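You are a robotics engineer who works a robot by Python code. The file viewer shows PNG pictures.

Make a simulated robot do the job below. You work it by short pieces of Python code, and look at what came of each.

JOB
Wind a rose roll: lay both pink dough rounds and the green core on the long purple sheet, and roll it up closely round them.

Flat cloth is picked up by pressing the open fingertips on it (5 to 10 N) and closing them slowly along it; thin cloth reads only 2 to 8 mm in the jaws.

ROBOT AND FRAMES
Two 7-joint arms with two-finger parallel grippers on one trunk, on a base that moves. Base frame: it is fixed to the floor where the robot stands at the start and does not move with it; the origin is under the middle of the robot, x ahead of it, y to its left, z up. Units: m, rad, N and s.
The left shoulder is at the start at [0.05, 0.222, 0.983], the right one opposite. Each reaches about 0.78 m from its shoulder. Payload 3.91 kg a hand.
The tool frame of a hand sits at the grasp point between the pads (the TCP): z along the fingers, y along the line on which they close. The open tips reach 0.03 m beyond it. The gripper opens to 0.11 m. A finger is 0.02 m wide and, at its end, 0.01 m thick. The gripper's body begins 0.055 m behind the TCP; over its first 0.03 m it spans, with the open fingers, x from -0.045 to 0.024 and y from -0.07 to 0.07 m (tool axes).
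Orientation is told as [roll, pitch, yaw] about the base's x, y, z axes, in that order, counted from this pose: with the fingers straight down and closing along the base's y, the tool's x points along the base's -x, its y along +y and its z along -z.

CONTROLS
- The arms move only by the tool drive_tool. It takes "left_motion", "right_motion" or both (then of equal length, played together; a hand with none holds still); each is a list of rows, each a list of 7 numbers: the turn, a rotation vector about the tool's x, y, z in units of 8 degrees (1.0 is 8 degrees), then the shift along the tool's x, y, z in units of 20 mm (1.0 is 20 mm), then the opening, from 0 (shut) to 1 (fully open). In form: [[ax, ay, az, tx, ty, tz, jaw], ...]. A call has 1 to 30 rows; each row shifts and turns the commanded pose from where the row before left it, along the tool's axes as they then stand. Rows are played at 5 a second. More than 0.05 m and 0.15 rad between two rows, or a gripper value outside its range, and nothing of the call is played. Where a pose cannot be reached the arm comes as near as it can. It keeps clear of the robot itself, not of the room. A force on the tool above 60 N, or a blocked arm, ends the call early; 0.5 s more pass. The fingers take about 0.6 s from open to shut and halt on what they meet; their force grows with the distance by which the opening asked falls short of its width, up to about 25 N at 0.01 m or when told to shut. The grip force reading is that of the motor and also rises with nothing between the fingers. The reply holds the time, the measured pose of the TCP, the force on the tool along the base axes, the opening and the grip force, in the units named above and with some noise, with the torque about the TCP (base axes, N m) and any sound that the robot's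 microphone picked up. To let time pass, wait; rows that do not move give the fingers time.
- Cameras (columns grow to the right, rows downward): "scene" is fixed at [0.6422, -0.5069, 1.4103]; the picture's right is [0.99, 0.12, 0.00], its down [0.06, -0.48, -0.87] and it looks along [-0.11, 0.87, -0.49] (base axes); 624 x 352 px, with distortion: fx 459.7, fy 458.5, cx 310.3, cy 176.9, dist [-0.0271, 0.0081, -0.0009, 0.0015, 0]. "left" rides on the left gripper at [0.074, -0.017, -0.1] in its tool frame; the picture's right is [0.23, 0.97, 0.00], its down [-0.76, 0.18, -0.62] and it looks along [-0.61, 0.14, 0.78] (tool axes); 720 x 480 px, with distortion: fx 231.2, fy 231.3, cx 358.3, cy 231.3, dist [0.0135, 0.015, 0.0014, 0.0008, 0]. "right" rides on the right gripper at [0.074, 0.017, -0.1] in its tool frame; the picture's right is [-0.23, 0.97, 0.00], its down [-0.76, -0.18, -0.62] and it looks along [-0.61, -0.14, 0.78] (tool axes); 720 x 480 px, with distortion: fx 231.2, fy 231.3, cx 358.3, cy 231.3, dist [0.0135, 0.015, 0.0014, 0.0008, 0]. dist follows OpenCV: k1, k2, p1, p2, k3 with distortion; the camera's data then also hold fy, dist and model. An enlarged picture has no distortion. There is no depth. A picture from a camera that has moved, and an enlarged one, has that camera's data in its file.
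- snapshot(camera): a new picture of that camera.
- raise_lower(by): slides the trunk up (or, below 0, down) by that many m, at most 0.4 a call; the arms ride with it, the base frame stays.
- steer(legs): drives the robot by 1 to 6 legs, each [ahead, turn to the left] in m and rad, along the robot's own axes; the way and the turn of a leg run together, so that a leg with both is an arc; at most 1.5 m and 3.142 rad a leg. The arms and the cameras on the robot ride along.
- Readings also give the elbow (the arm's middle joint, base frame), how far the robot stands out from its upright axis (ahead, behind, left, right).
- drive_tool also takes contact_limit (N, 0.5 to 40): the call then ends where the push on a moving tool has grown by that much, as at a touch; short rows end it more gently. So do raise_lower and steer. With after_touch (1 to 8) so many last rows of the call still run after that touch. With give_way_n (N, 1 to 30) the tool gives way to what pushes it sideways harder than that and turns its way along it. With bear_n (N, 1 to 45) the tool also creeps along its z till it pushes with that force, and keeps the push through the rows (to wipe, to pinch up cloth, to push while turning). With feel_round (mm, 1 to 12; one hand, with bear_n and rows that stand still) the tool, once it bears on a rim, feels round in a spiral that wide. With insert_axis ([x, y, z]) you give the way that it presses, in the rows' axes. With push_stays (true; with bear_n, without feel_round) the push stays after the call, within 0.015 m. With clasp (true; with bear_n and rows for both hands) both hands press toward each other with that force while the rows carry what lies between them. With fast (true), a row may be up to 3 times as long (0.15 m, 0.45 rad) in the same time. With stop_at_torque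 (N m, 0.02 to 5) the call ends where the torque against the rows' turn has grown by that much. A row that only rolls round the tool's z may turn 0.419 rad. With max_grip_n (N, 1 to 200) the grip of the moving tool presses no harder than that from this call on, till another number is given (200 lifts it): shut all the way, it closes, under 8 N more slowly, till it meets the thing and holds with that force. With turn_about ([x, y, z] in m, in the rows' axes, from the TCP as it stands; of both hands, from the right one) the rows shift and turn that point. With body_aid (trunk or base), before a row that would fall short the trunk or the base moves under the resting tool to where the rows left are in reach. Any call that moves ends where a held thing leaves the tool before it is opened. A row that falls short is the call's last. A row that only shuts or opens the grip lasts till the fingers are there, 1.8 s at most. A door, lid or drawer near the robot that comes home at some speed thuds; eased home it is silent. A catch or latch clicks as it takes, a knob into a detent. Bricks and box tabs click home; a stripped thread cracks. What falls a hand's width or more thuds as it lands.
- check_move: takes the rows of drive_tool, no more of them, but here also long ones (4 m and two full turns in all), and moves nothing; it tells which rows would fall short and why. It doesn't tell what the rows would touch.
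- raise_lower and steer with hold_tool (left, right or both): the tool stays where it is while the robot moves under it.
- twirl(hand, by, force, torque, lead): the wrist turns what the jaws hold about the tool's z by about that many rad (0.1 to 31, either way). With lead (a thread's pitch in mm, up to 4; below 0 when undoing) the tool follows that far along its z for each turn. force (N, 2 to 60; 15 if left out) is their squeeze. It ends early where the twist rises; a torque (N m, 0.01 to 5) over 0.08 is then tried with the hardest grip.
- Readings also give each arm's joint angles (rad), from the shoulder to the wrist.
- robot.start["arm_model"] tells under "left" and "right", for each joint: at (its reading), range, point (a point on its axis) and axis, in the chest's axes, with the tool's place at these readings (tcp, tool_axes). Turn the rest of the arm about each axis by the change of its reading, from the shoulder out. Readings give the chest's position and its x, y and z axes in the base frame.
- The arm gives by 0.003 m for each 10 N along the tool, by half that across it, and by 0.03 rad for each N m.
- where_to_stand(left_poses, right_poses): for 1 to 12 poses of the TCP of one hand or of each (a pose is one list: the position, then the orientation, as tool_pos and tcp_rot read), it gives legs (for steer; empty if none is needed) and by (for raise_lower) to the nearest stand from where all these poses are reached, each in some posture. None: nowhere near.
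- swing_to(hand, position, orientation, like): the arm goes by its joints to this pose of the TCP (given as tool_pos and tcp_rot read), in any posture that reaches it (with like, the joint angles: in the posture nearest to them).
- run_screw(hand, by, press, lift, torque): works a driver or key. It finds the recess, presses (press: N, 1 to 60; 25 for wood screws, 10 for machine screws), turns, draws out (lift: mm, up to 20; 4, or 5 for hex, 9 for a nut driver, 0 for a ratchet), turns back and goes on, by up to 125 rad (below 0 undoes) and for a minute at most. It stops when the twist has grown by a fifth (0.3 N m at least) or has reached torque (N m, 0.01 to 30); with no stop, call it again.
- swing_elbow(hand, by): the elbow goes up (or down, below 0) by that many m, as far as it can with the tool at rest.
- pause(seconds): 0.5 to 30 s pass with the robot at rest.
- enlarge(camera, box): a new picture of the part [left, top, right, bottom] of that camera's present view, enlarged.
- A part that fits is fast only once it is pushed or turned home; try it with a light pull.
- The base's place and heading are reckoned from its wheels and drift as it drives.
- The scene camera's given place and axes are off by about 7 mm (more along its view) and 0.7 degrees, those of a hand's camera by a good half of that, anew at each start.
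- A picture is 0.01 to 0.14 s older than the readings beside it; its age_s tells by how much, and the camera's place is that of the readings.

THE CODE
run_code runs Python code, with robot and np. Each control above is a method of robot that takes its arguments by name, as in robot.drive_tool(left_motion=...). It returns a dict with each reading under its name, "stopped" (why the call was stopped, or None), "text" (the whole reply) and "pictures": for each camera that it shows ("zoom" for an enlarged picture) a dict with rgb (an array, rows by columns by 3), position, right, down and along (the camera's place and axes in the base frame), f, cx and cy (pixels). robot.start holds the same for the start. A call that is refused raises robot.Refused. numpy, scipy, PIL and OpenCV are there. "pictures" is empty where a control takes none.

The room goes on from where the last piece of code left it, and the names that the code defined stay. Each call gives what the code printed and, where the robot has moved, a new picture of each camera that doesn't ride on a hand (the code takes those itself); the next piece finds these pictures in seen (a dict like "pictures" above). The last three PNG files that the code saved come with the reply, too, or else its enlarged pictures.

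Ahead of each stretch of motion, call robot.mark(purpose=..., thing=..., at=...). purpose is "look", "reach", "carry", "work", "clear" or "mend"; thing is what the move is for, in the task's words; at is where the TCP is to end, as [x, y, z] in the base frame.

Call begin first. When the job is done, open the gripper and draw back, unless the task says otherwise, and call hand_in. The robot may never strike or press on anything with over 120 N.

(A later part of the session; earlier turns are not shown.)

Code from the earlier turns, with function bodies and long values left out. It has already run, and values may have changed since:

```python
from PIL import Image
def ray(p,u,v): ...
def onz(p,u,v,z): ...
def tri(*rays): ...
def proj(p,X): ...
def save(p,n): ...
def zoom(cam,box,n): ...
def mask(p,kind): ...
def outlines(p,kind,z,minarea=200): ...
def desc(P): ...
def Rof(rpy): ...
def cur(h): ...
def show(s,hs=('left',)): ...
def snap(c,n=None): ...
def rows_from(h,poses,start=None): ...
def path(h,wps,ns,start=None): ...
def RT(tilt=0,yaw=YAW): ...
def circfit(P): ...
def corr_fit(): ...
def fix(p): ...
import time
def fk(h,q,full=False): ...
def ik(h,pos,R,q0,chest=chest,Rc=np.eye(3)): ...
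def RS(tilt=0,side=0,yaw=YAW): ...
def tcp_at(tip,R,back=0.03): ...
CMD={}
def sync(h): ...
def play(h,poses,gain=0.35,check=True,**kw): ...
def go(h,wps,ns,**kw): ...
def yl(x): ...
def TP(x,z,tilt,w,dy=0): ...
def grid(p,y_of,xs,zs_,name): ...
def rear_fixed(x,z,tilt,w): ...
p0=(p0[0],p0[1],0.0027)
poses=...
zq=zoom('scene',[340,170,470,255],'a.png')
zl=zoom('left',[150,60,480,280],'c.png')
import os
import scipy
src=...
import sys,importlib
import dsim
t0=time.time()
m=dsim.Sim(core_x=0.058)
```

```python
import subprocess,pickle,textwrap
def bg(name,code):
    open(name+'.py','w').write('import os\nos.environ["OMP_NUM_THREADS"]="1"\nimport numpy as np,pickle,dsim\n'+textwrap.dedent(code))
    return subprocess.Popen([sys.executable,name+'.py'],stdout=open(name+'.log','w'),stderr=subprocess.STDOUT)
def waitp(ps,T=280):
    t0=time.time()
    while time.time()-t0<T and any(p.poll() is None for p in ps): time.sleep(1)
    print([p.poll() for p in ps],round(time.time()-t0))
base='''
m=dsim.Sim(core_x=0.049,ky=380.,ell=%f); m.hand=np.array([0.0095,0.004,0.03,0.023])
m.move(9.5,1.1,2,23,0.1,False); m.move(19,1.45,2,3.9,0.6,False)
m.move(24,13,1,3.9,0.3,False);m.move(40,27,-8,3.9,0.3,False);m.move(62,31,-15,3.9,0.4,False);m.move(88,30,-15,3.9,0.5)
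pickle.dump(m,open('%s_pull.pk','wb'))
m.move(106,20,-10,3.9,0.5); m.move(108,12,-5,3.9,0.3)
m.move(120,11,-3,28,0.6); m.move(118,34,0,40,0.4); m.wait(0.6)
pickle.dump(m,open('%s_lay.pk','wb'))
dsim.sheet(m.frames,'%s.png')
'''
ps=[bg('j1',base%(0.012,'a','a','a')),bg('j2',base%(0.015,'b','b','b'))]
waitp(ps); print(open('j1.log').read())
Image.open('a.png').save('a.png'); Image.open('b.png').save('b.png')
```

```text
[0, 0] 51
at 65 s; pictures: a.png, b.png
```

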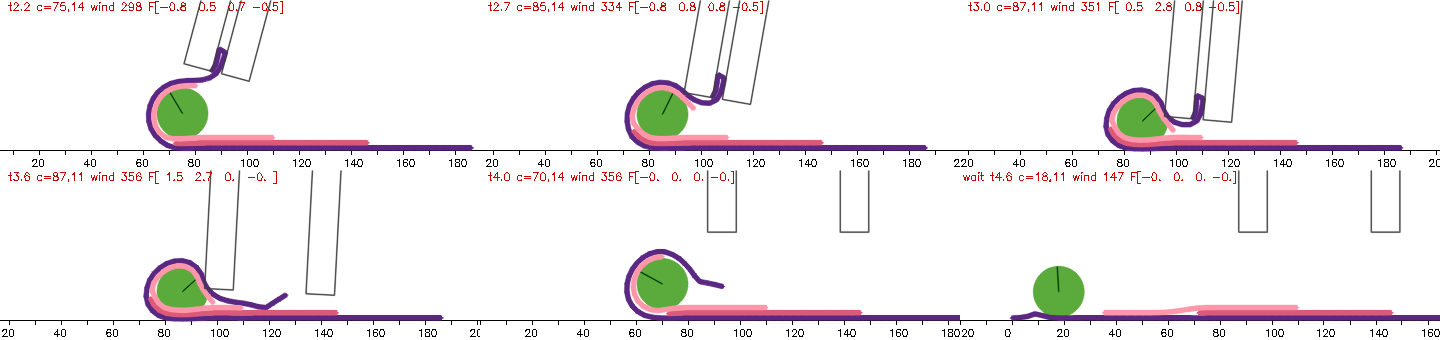

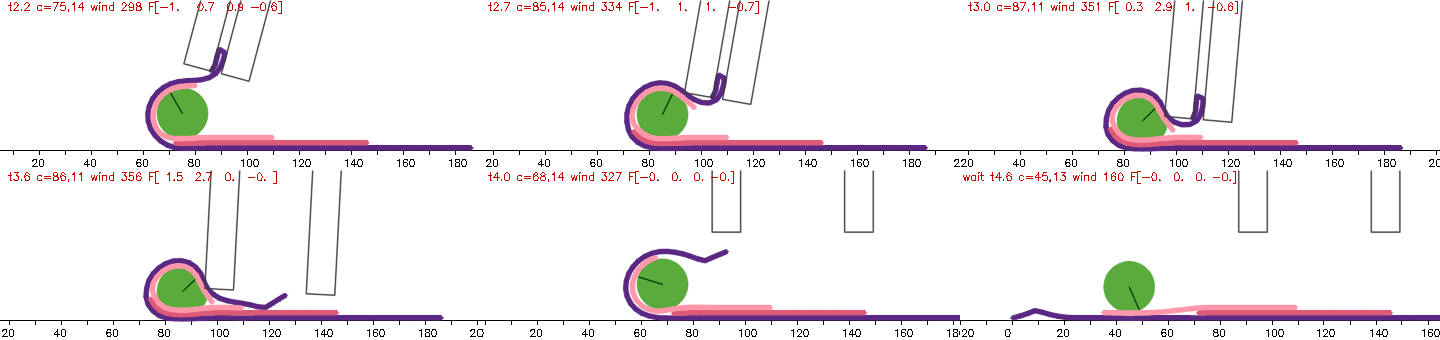

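```python
src2=src.replace("if s.n%6==0: s.nb()","if s.n%10==0: s.nb()").replace("s.dt=1.5e-4","s.dt=1.8e-4")
src2+=r'''
def prewind(s,c):
    """set a tight spiral by hand, core contact at sheet coordinate c"""
    u=s.x[:,0].copy(); z=s.x[:,1].copy()
    # thickness of the stack along u
    uu=np.linspace(0,0.186,373); th=np.full_like(uu,H)
    for k in(1,2):
        a,b=u[s.id==k].min(),u[s.id==k].max(); th+=H*np.clip((uu-a+0.005)/0.005,0,1)*np.clip((b+0.005-uu)/0.005,0,1)
    ang=np.zeros_like(uu); ro=np.zeros_like(uu)
    for i in range(len(uu)):
        if i: ang[i]=ang[i-1]+(uu[1]-uu[0])/(ro[i-1]-H/2)
        inner=s.Rc if ang[i]<2*np.pi-0.6 else (np.interp(ang[i]-2*np.pi,ang[:i],ro[:i]) if ang[i]>2*np.pi else s.Rc+H*(ang[i]-2*np.pi+0.6)/0.6)
        ro[i]=inner+th[i]
    ac=np.interp(c,uu,ang); Ro=np.interp(c,uu,ro); C=np.array([c,Ro]); s.c=C.copy()
    for k in range(3):
        idx=np.nonzero(s.id==k)[0]; U=u[idx].copy()
        if k:
            for j in range(len(idx)-2,-1,-1):
                if U[j+1]<=c: r_=np.interp(U[j+1],uu,ro); U[j]=U[j+1]-(u[idx[j+1]]-u[idx[j]])*(r_-H/2)/(r_-z[idx[j]])
        for j,i in enumerate(idx):
            if U[j]<c:
                a=ac-np.interp(U[j],uu,ang); r_=np.interp(U[j],uu,ro)-np.interp(U[j],u[idx],z[idx])
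                s.x[i]=C+r_*np.array([-np.sin(a),-np.cos(a)])
'''
open('dsim.py','w').write(src2)
job='''
fr=[]
for c in (0.085,0.105,0.135,0.165,0.184):
    m=dsim.Sim(ky=380.,ell=%f); dsim.prewind(m,c); m.hand=np.array([0.1,0.09,0,0.03])
    m.shot('c=%%.0f'%%(c*1e3)); m.wait(0.5); m.wait(0.7); fr+=m.frames
dsim.sheet(fr,'%s.png')
'''
ps=[bg('j1',job%(0.011,'a')),bg('j2',job%(0.014,'b'))]
waitp(ps); print(open('j1.log').read())
Image.open('a.png').save('a.png'); Image.open('b.png').save('b.png')
```

```text
[0, 0] 39
at 65 s; pictures: a.png, b.png
```

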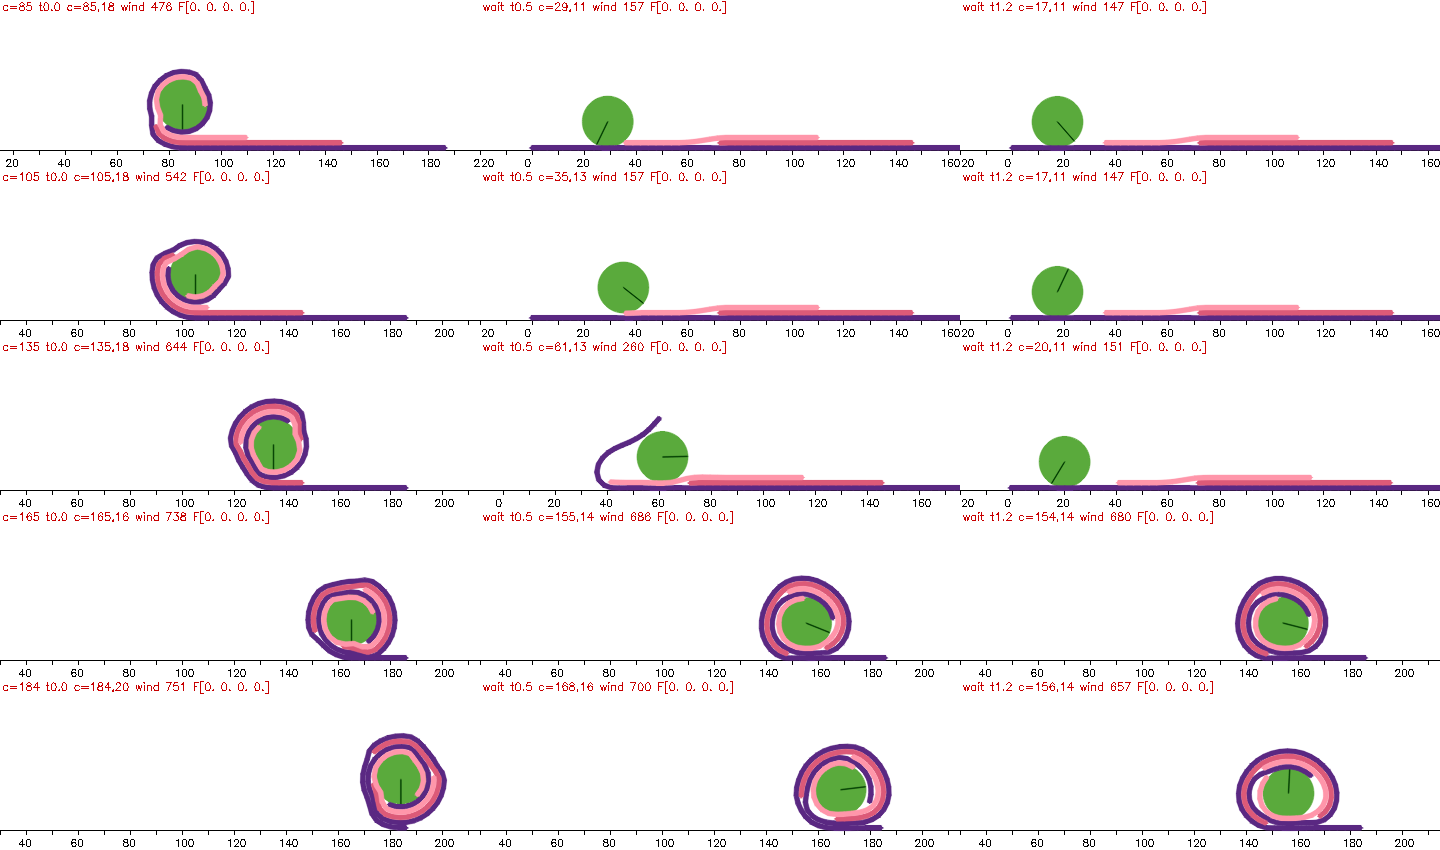

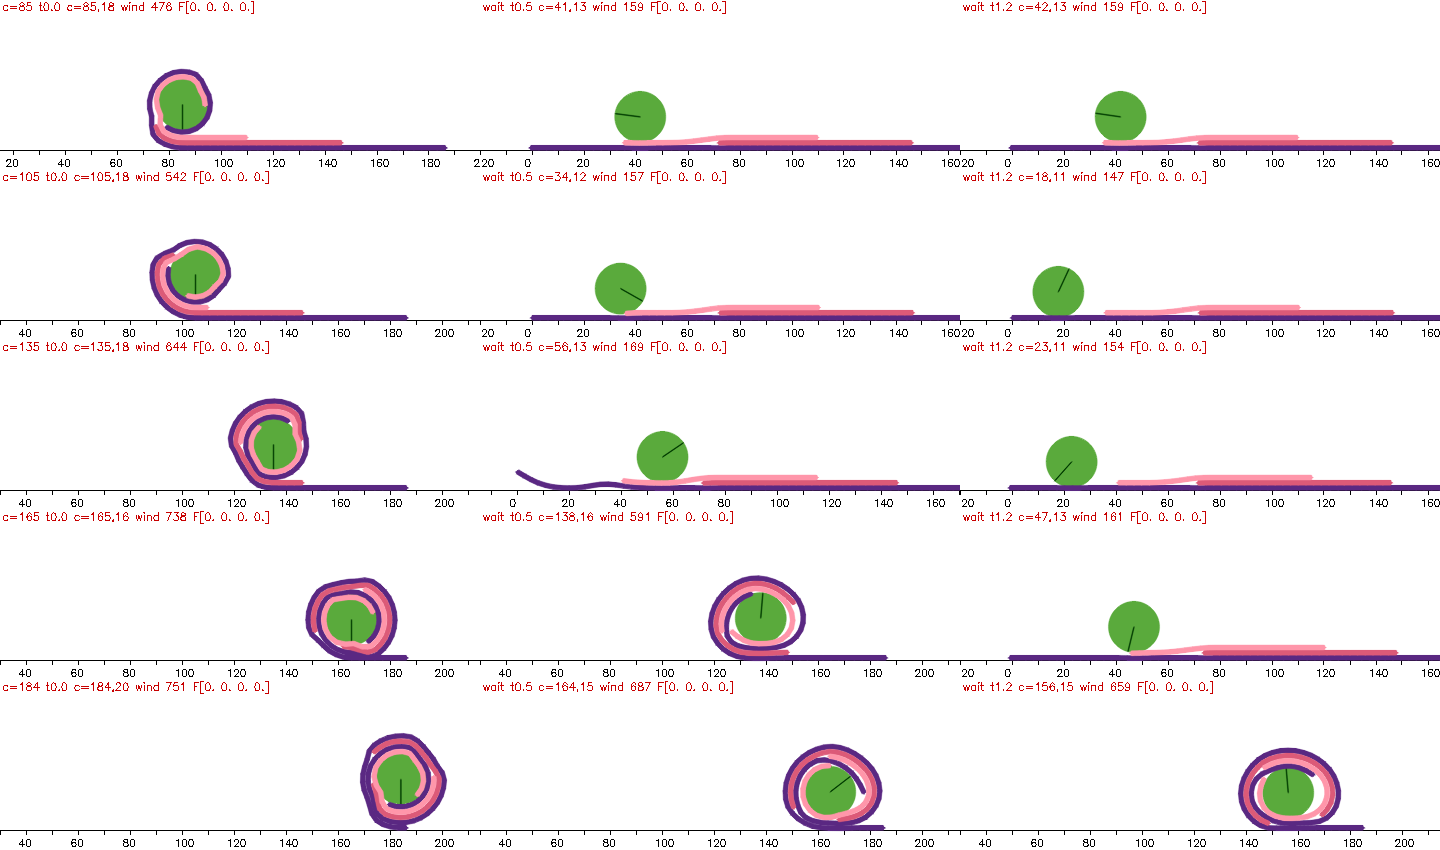

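```python
jobA='''
fr=[]
for tag,mud in(('a',0.6),('b',0.9)):
    m=pickle.load(open('a_pull.pk','rb')); m.frames=[]; m.dt=1.8e-4; m.p['mu_d']=mud
    m.move(83,27,-5,3.9,0.3,False); m.move(82,24.5,0,3.9,0.2,False); m.move(95,24.5,0,30,0.6); m.wait(0.3,False)
    # swap to a long plate at the same height
    m.T=0.15; m.hand=np.array([-0.070,0.0245,0,0.0]); m.acc['f1']=m.acc['f0'].copy(); m.acc['f0'][:]=0
    for i,(x,z) in enumerate([(-55,25),(-40,26),(-20,27),(10,28.5),(50,30)]): m.move(x,z,0,0,0.45)
    fr+=m.frames
dsim.sheet(fr,'a.png')
'''
jobB='''
fr=[]
for muf,tilt in((0.7,25),(1.0,25),(1.3,25),(1.0,0)):
    m=dsim.Sim(ky=380.,ell=0.012,mu_f=muf); dsim.prewind(m,0.085)
    t=np.deg2rad(tilt); w=60; zc=5.5
    hx=lambda x:(x+w/2*np.cos(t),zc+w/2*np.sin(t),tilt,w if tilt else w)
    if tilt==0:
        t=np.deg2rad(40); hx=lambda x:(x+w/2*np.cos(t),7.5+w/2*np.sin(t),40,w)
    h=hx(72); m.hand=np.array([h[0]*1e-3,h[1]*1e-3,np.deg2rad(h[2]),w*1e-3]); m.wait(0.3,True,'mu%.1f'%muf)
    m.move(*hx(100),0.8); m.move(*hx(130),0.8); fr+=m.frames
dsim.sheet(fr,'b.png')
'''
ps=[bg('j1',jobA),bg('j2',jobB)]
waitp(ps); print(open('j1.log').read(),open('j2.log').read())
Image.open('a.png').save('a.png'); Image.open('b.png').save('b.png')
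```

```text
[0, 0] 103
at 65 s; pictures: a.png, b.png
```

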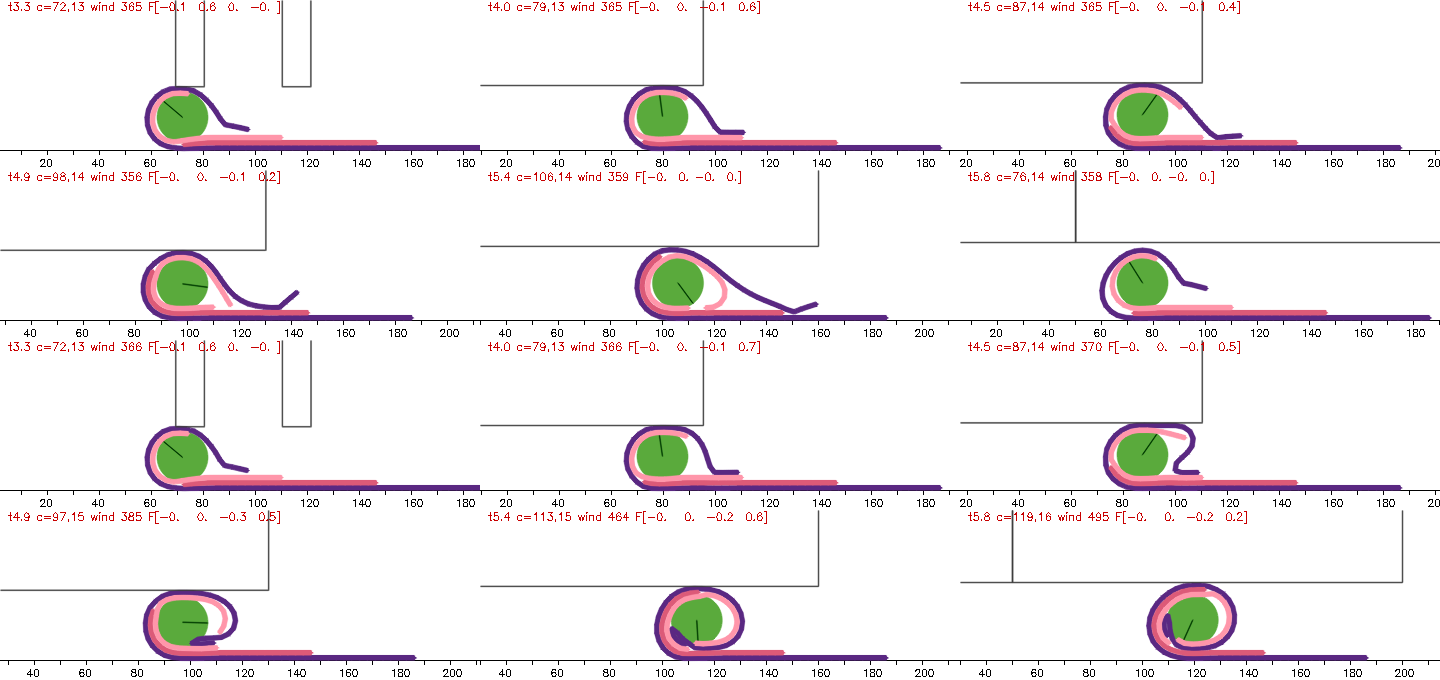

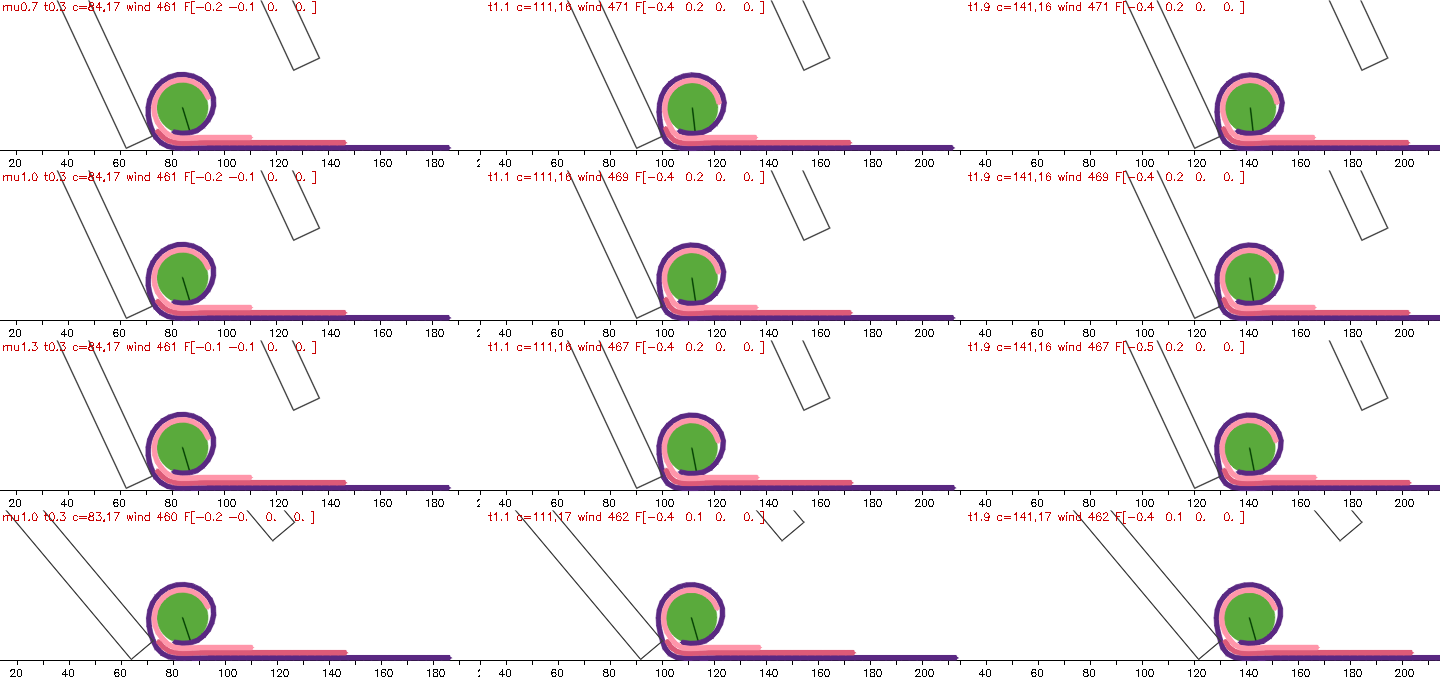

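```python
src3=src2.replace("for fi in(0,1):\n            dd,n,a,b=s.sdf(PP,hd,fi)","for fi in(0,1,2):\n            dd,n,a,b=s.sdf(PP,hd,fi)")
src3=src3.replace("""    @staticmethod
    def frame(hd,i,T):
        x,z,t,w=hd;""","""    @staticmethod
    def frame(hd,i,T):
        if i==2: return np.array([hd[4],hd[5]+0.04]),np.array([1.,0]),np.array([0,1.])
        x,z,t,w=hd[:4];""")
src3=src3.replace("qa=np.abs(a)-(s.T/2-r)","qa=np.abs(a)-((s.T/2 if i<2 else 0.011)-r)")
src3=src3.replace("['fl','co','f0','f1','s0','s1','g0']","['fl','co','f0','f1','s0','s1','f2']").replace("['f0','f1','fl','g0']","['f0','f1','fl','f2']")
src3=src3.replace("s.hand=np.array([0.1,0.08,0.,0.03])","s.hand=np.array([0.1,0.08,0.,0.03,0.07,0.07])").replace("s.ff=np.zeros((2,2))","s.ff=np.zeros((3,2))")
src3=src3.replace("def move(s,x,z,tilt,w,T,shot=True,label=''):\n        h0=s.hand.copy(); h1=np.array([x*1e-3,z*1e-3,np.deg2rad(tilt),w*1e-3])","def move(s,x,z,tilt,w,T,shot=True,label='',r=None):\n        h0=s.hand.copy(); h1=np.array([x*1e-3,z*1e-3,np.deg2rad(tilt),w*1e-3,*(h0[4:] if r is None else np.array(r)*1e-3)])")
src3=src3.replace("""        for fi in(0,1):
            o,ey,eu=s.frame(s.hand,fi,s.T); Q=np.array([o+a*s.T/2*ey+b*0.04*eu for a,b in[(-1,-1),(1,-1),(1,1),(-1,1)]]); cv2.polylines(im,[px(Q)],True,(60,60,60),1,cv2.LINE_AA,3)""","""        for fi in(0,1,2):
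            o,ey,eu=s.frame(s.hand,fi,s.T); Q=np.array([o+a*(s.T/2 if fi<2 else 0.011)*ey+b*0.04*eu for a,b in[(-1,-1),(1,-1),(1,1),(-1,1)]]); cv2.polylines(im,[px(Q)],True,(60,60,60) if fi<2 else (0,150,255),1,cv2.LINE_AA,3)""")
src3+=r'''
def brake(s,x,z,T,shot=True):
    h=s.hand; s.move(h[0]*1e3,h[1]*1e3,np.rad2deg(h[2]),h[3]*1e3,T,shot,'R',r=(x,z))
def about(cx,cz,tilt,depth):
    t=np.deg2rad(tilt); return cx+depth*np.sin(t),cz-depth*np.cos(t),tilt
'''
open('dsim.py','w').write(src3)
job='''
from dsim import brake,about
m=dsim.Sim(core_x=0.049,ky=380.,ell=0.0125,mu_d=0.7); m.hand[:4]=[0.0095,0.004,0.03,0.023]
m.move(9.5,1.1,2,23,0.1,False); m.move(19,1.45,2,3.9,0.6,False)
m.move(24,13,1,3.9,0.3,False);m.move(40,27,-5,3.9,0.3,False);m.move(62,31,-10,3.9,0.4,False);m.move(%f,29,-10,3.9,0.5)
c=m.c[0]*1e3; x=m.hand[0]*1e3
brake(m,c-8,35,0.05,False); brake(m,c-8,24.5,0.3)
m.move(x+4,40,0,20,0.5); m.move(c-1,42,0,36,0.3)
pickle.dump(m,open('%s_held.pk','wb')); c=m.c[0]*1e3
m.move(c-1,26,0,36,0.3); m.move(c-1,16,0,36,0.3); m.move(c-1,8,0,34,0.3); m.move(c-1,8,0,21,0.4)
brake(m,c-8,45,0.2,False)
pickle.dump(m,open('%s_grip.pk','wb'))
m.move(*about(c-5,18,-15,6),21,0.4);m.move(*about(c-12,22,-33,6),21,0.4)
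dsim.sheet(m.frames,'%s.png')
'''
ps=[bg('j1',job%(72,'a','a','a')),bg('j2',job%(84,'b','b','b'))]
waitp(ps); print(open('j1.log').read(),open('j2.log').read())
Image.open('a.png').save('a.png'); Image.open('b.png').save('b.png')
```

```text
[0, 0] 51
at 65 s; pictures: a.png, b.png
```

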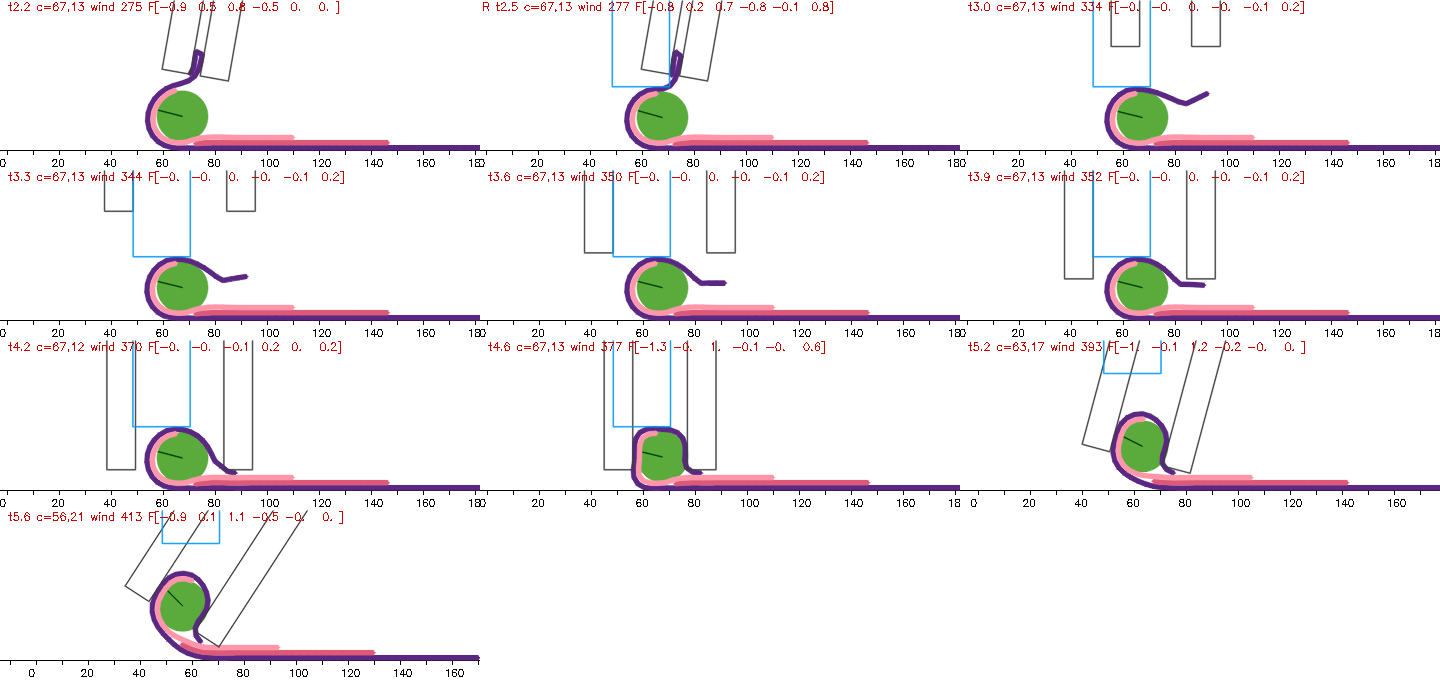

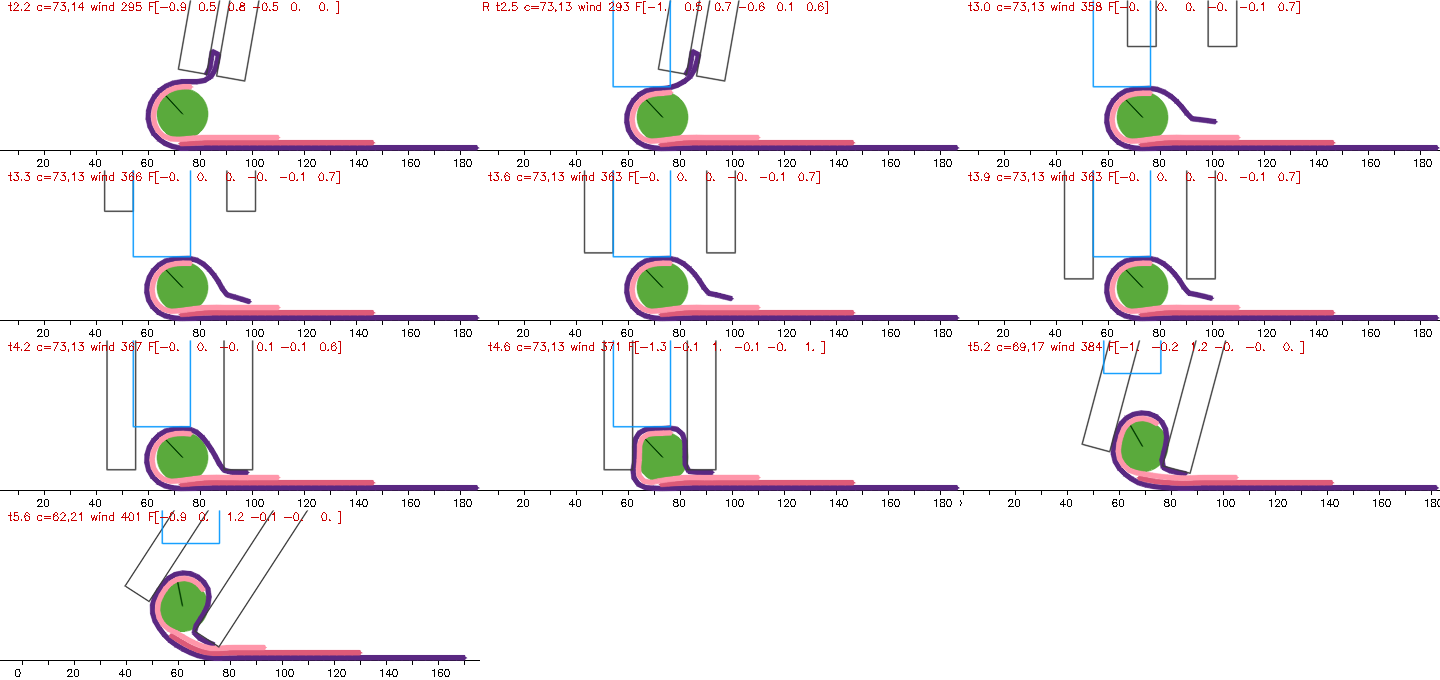

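```python
job='''
from dsim import brake,about
fr=[]
for mud in (0.5,0.8):
    m=pickle.load(open('%s_grip.pk','rb')); m.frames=[]; m.p['mu_d']=mud; c=m.c[0]*1e3
    m.move(*about(c-5,17,-15,6),21,0.3,False);m.move(*about(c-14,19.5,-30,6),21,0.3)
    c=m.c[0]*1e3
    brake(m,c-9,45,0.05,False); brake(m,c-9,27,0.3,False)
    m.move(*about(c,22,-25,6),36,0.3,False,r=(c-9,25.5)); m.move(*about(c+8,50,-10,6),36,0.3,True)
    x=c-9
    m.move(*about(c+8,70,-10,6),36,0.4,True,r=(x+14,25.5))
    # long plate
    m.hand[4:]=[0.1,0.08]; m.T=0.15; x0=x+14+11-150+10; m.hand[:4]=[x0*1e-3,0.0255,0,0]; m.acc['f1']=m.acc['f2'].copy(); m.acc['f2'][:]=0; m.acc['f0'][:]=0
    for dx,z in [(25,27),(55,28.5),(95,30)]: m.move(x0+dx,z,0,0,0.5)
    fr+=m.frames
dsim.sheet(fr,'%s.png')
'''
ps=[bg('j1',job%('a','a')),bg('j2',job%('b','b'))]
waitp(ps); print(open('j1.log').read(),open('j2.log').read())
Image.open('a.png').save('a.png'); Image.open('b.png').save('b.png')
```

```text
[0, 0] 78
at 65 s; pictures: a.png, b.png
```

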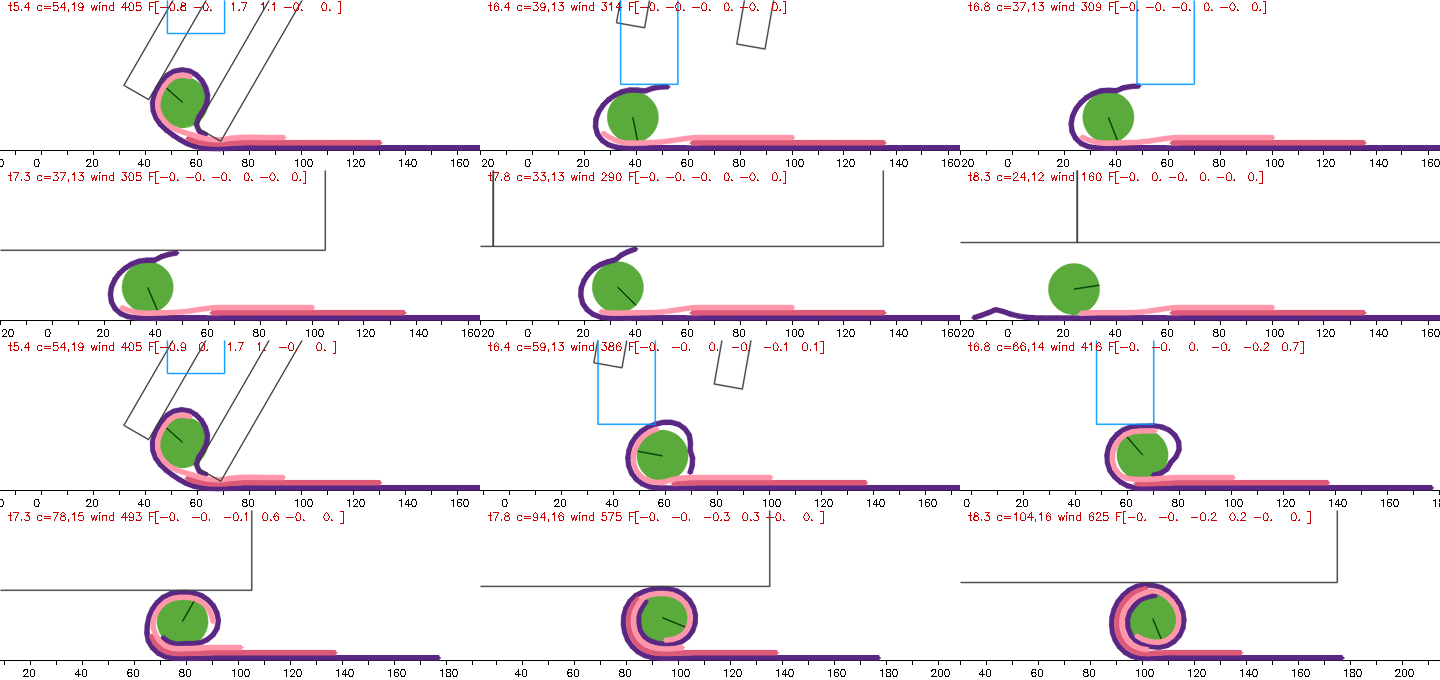

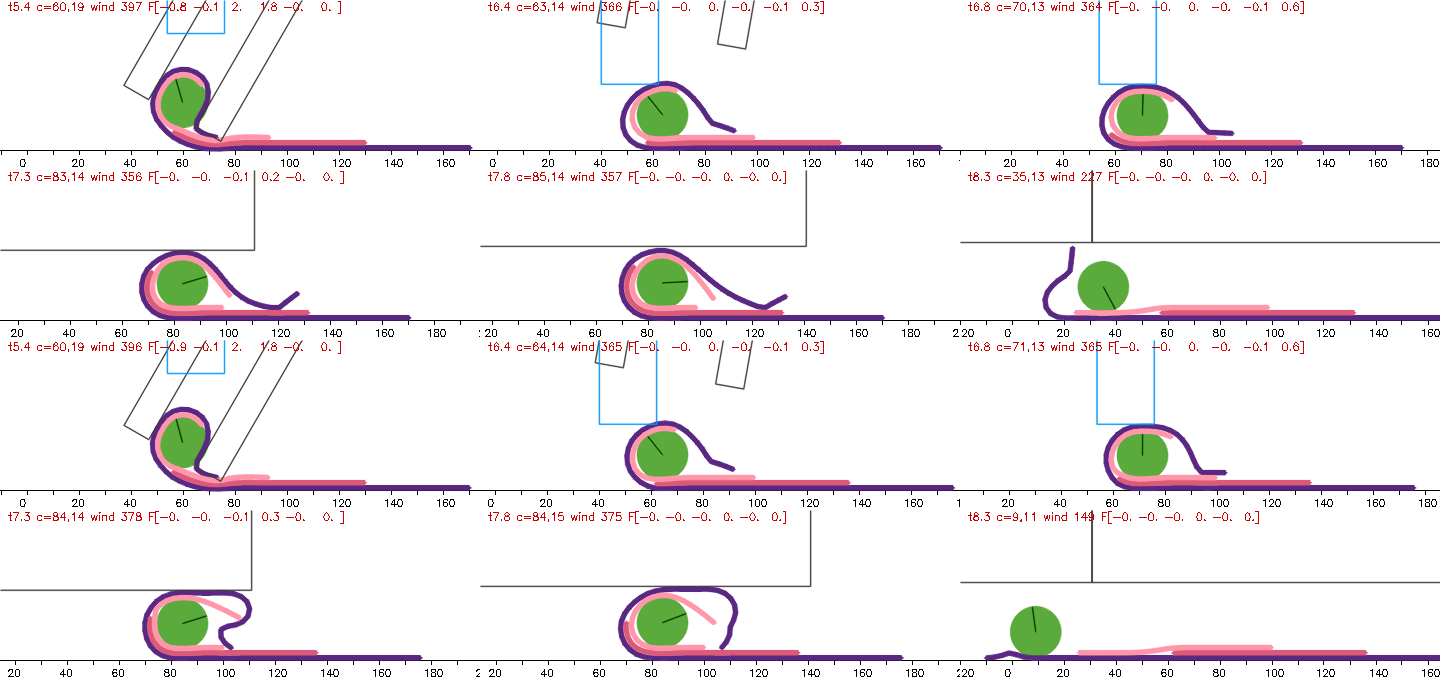

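```python
job='''
from dsim import brake,about
fr=[]
m0=dsim.Sim(core_x=0.049,ky=380.,ell=0.0125,mu_d=0.7); m=m0; m.hand[:4]=[0.0095,0.004,0.03,0.023]
m.move(9.5,1.1,2,23,0.1,False); m.move(19,1.45,2,3.9,0.6,False)
m.move(24,13,1,3.9,0.3,False);m.move(40,27,-5,3.9,0.3,False);m.move(62,31,-10,3.9,0.4,False);m.move(%f,29,-10,3.9,0.4,False)
c=m.c[0]*1e3; x=m.hand[0]*1e3
brake(m,c-12,35,0.05,False); brake(m,c-12,23.5,0.3,False)
m.move(x+4,40,0,20,0.4,False); m.move(c-7,42,0,44,0.3,False)
pickle.dump(m,open('%s_held.pk','wb'))
for mud in(0.4,0.8):
    m=m0.fork(); m.p['mu_d']=mud; m.shot('mud%%.1f'%%mud); c=m.c[0]*1e3; rx=m.hand[4]*1e3
    m.move(c-7,8,0,44,0.7,False); m.move(c-9,8,0,44,0.2)
    for d,z in[(6,23.5),(12,23.8),(18,24.3),(24,24.5)]: m.move(c-9+d,8,0,44,0.35,r=(rx+2*d,z))
    fr+=m.frames
dsim.sheet(fr,'%s.png')
'''
ps=[bg('j1',job%(68,'a','a')),bg('j2',job%(80,'b','b'))]
waitp(ps); print(open('j1.log').read(),open('j2.log').read())
Image.open('a.png').save('a.png'); Image.open('b.png').save('b.png')
```

```text
[0, 0] 69
at 65 s; pictures: a.png, b.png
```

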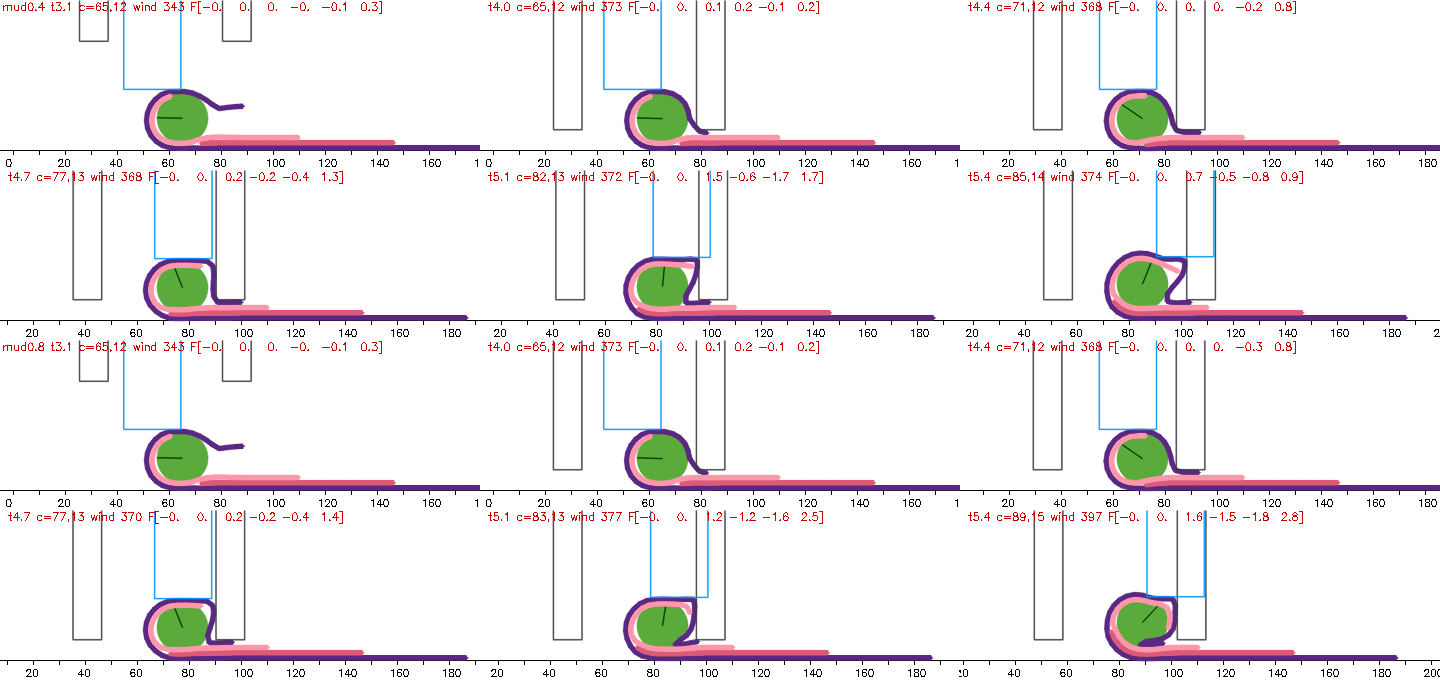

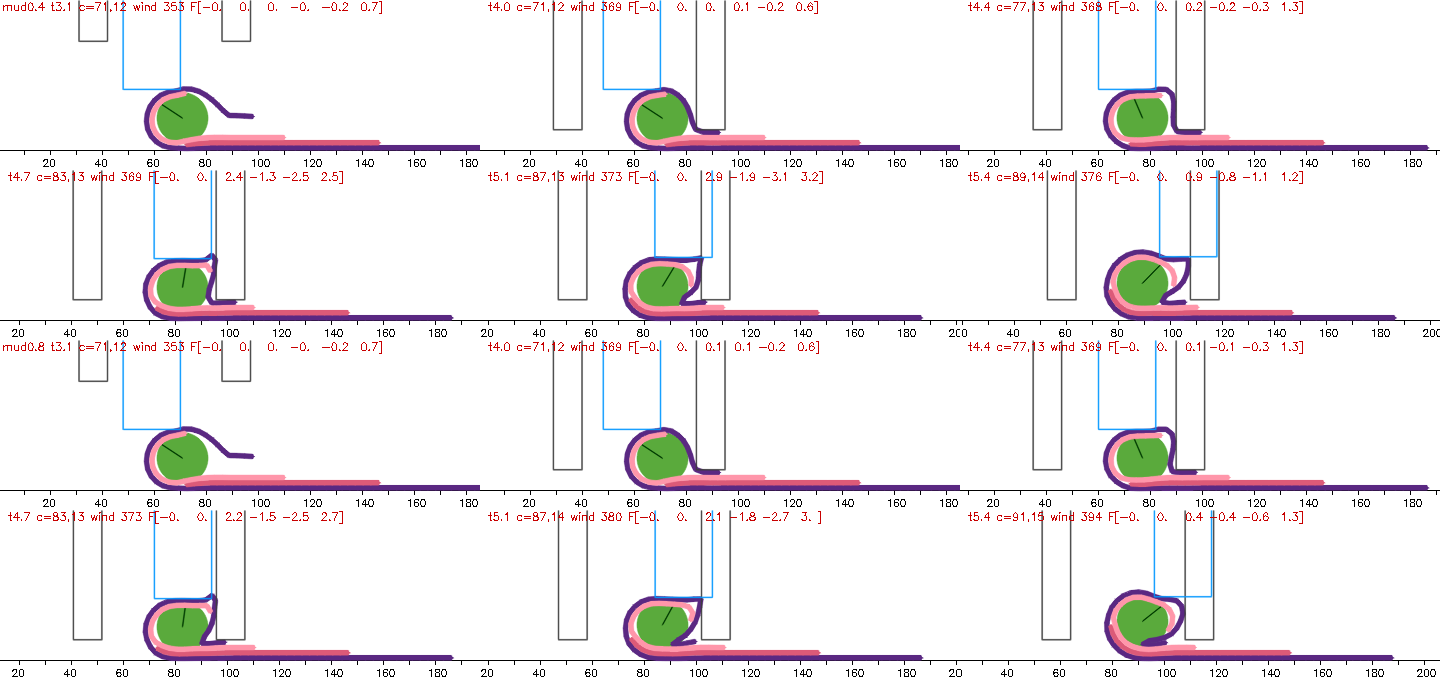

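```python
job='''
from dsim import brake,about
def prep(px,**k):
    m=dsim.Sim(core_x=0.049,**k); m.hand[:4]=[0.0095,0.004,0.03,0.023]
    m.move(9.5,1.1,2,23,0.1,False); m.move(19,1.45,2,3.9,0.6,False)
    m.move(24,13,1,3.9,0.3,False);m.move(40,27,-5,3.9,0.3,False);m.move(62,31,-10,3.9,0.4,False);m.move(px,29,-10,3.9,0.4,False)
    c=m.c[0]*1e3; x=m.hand[0]*1e3
    brake(m,c-8,35,0.05,False); brake(m,c-8,23.5,0.3,False)
    m.move(x+4,40,0,20,0.4,False); m.move(c,42,0,40,0.3,False)
    return m
def rearpose(x,z,tilt,w):
    t=np.deg2rad(tilt); return x+w/2*np.cos(t),z+w/2*np.sin(t),tilt,w
fr=[]
m0=prep(%f,ky=380.,ell=0.0125,mu_d=0.7); pickle.dump(m0,open('%s_held.pk','wb'))
for mud in(0.4,0.8):
    m=m0.fork(); m.p['mu_d']=mud; c=m.c[0]*1e3; rx=m.hand[4]*1e3; d=4
    m.move(*about(c,13,10,d),38,0.5,False); m.move(*about(c,13,10,d),21,0.3,True,'mud%%.1f'%%mud)
    brake(m,rx,60,0.1,False)
    m.move(*about(c-5,28,-10,d),21,0.3,False); m.move(*about(c-15,32,-35,d),21,0.4)
    m.move(*about(c-5,21,-33,d),21,0.5)
    t=np.deg2rad(-33); x,z,_=about(c-5,21,-33,d); rx_,rz_=x-10.5*np.cos(t),z-10.5*np.sin(t)
    m.move(*rearpose(rx_+3,rz_-2.5,-8,32),0.4)
    m.move(*rearpose(rx_+13,25,0,36),0.4)
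    m.move(*rearpose(rx_+38,26,0,36),0.6)
    fr+=m.frames
dsim.sheet(fr,'%s.png')
'''
ps=[bg('j1',job%(80,'a','a')),bg('j2',job%(94,'b','b'))]
waitp(ps); print(open('j1.log').read(),open('j2.log').read())
Image.open('a.png').save('a.png'); Image.open('b.png').save('b.png')
```

```text
[0, 0] 86
at 65 s; pictures: a.png, b.png
```

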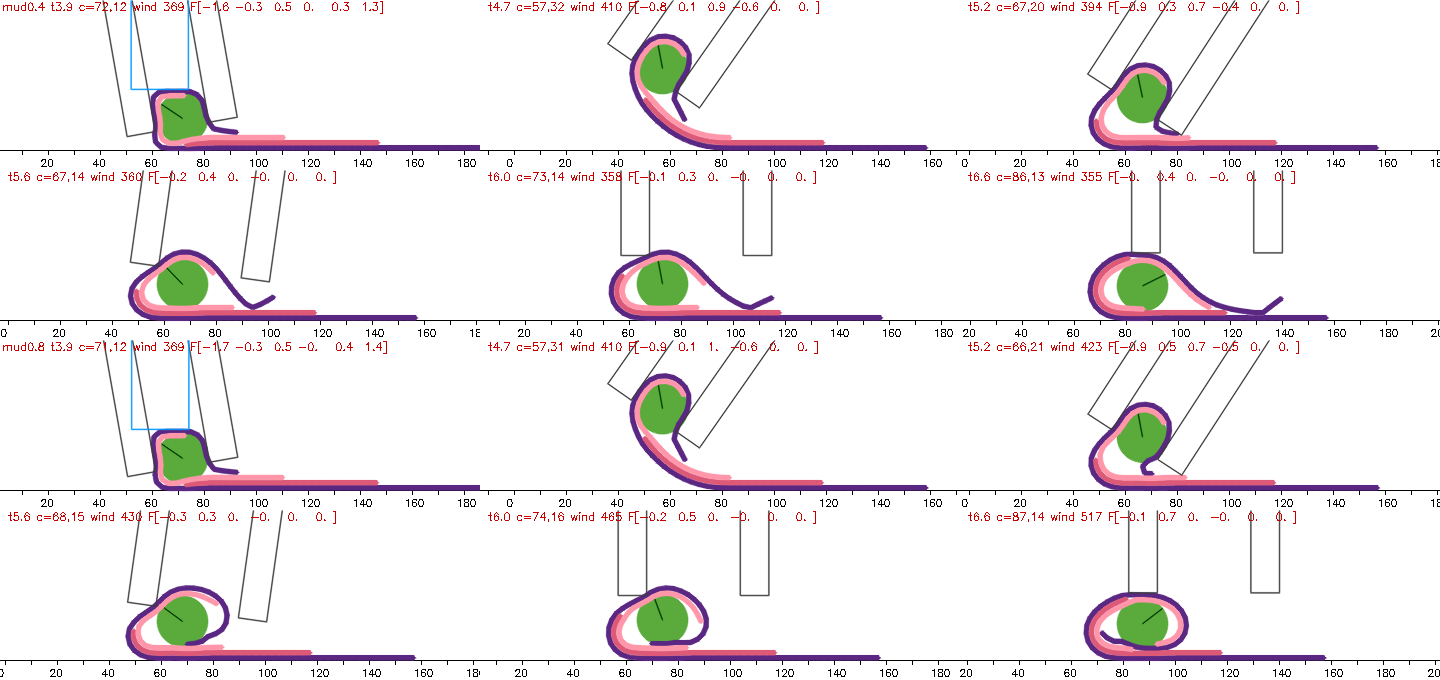

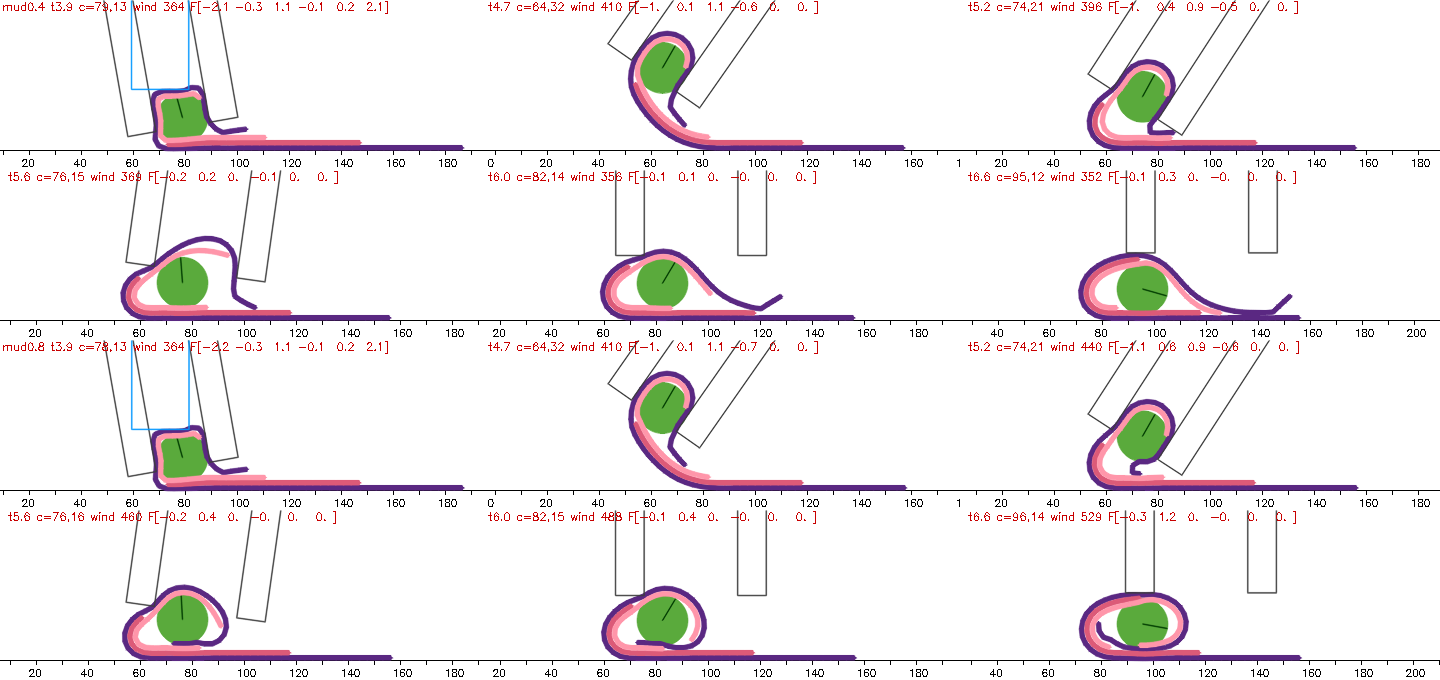

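```python
lib='''
import numpy as np,dsim
from dsim import brake,about
def prep(px,**k):
    m=dsim.Sim(core_x=0.049,**k); m.hand[:4]=[0.0095,0.004,0.03,0.023]
    m.move(9.5,1.1,2,23,0.1,False); m.move(19,1.45,2,3.9,0.6,False)
    m.move(24,13,1,3.9,0.3,False);m.move(40,27,-5,3.9,0.3,False);m.move(62,31,-10,3.9,0.4,False);m.move(px,29,-10,3.9,0.4,False)
    c=m.c[0]*1e3; x=m.hand[0]*1e3
    brake(m,c-8,35,0.05,False); brake(m,c-8,23.5,0.3,False)
    m.move(x+4,40,0,20,0.4,False); m.move(c,42,0,40,0.3,False)
    return m
def rearpose(x,z,tilt,w):
    t=np.deg2rad(tilt); return x+w/2*np.cos(t),z+w/2*np.sin(t),tilt,w
'''
open('dlib.py','w').write(lib)
job='''
from dlib import *
fr=[]
m0=pickle.load(open('a_held.pk','rb'))
for mud,fw in %s:
    m=m0.fork(); m.p['mu_d']=mud; c=m.c[0]*1e3; rx=m.hand[4]*1e3; d=%f
    m.move(*about(c-1,13,0,d),38,0.4,False); m.move(*about(c-1,13,0,d),21,0.3,False)
    brake(m,rx,60,0.1,False)
    m.move(*about(c-10,26,-20,d),21,0.3,False); m.move(*about(c-22,29,-48,d),21,0.4,True,'mud%%.2f'%%mud)
    m.move(*about(c-22+fw*0.6,25,-46,d),21,0.3,False);m.move(*about(c-22+fw,21.5,-36,d),21,0.3)
    t=np.deg2rad(-36); x,z,_=about(c-22+fw,21.5,-36,d); rx_,rz_=x-10.5*np.cos(t),z-10.5*np.sin(t)
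    m.move(*rearpose(rx_+4,rz_-3,-20,26),0.3,False)
    m.move(*rearpose(rx_+22,25,0,36),0.5)
    fr+=m.frames
dsim.sheet(fr,'%s.png')
'''
cases='[(0.35,4),(0.35,10),(0.55,4),(0.55,10)]'
ps=[bg('j1',job%(cases,3,'a')),bg('j2',job%(cases,6,'b'))]
waitp(ps); print(open('j1.log').read(),open('j2.log').read())
Image.open('a.png').save('a.png'); Image.open('b.png').save('b.png')
```

```text
[0, 0] 246
at 65 s; pictures: a.png, b.png
```

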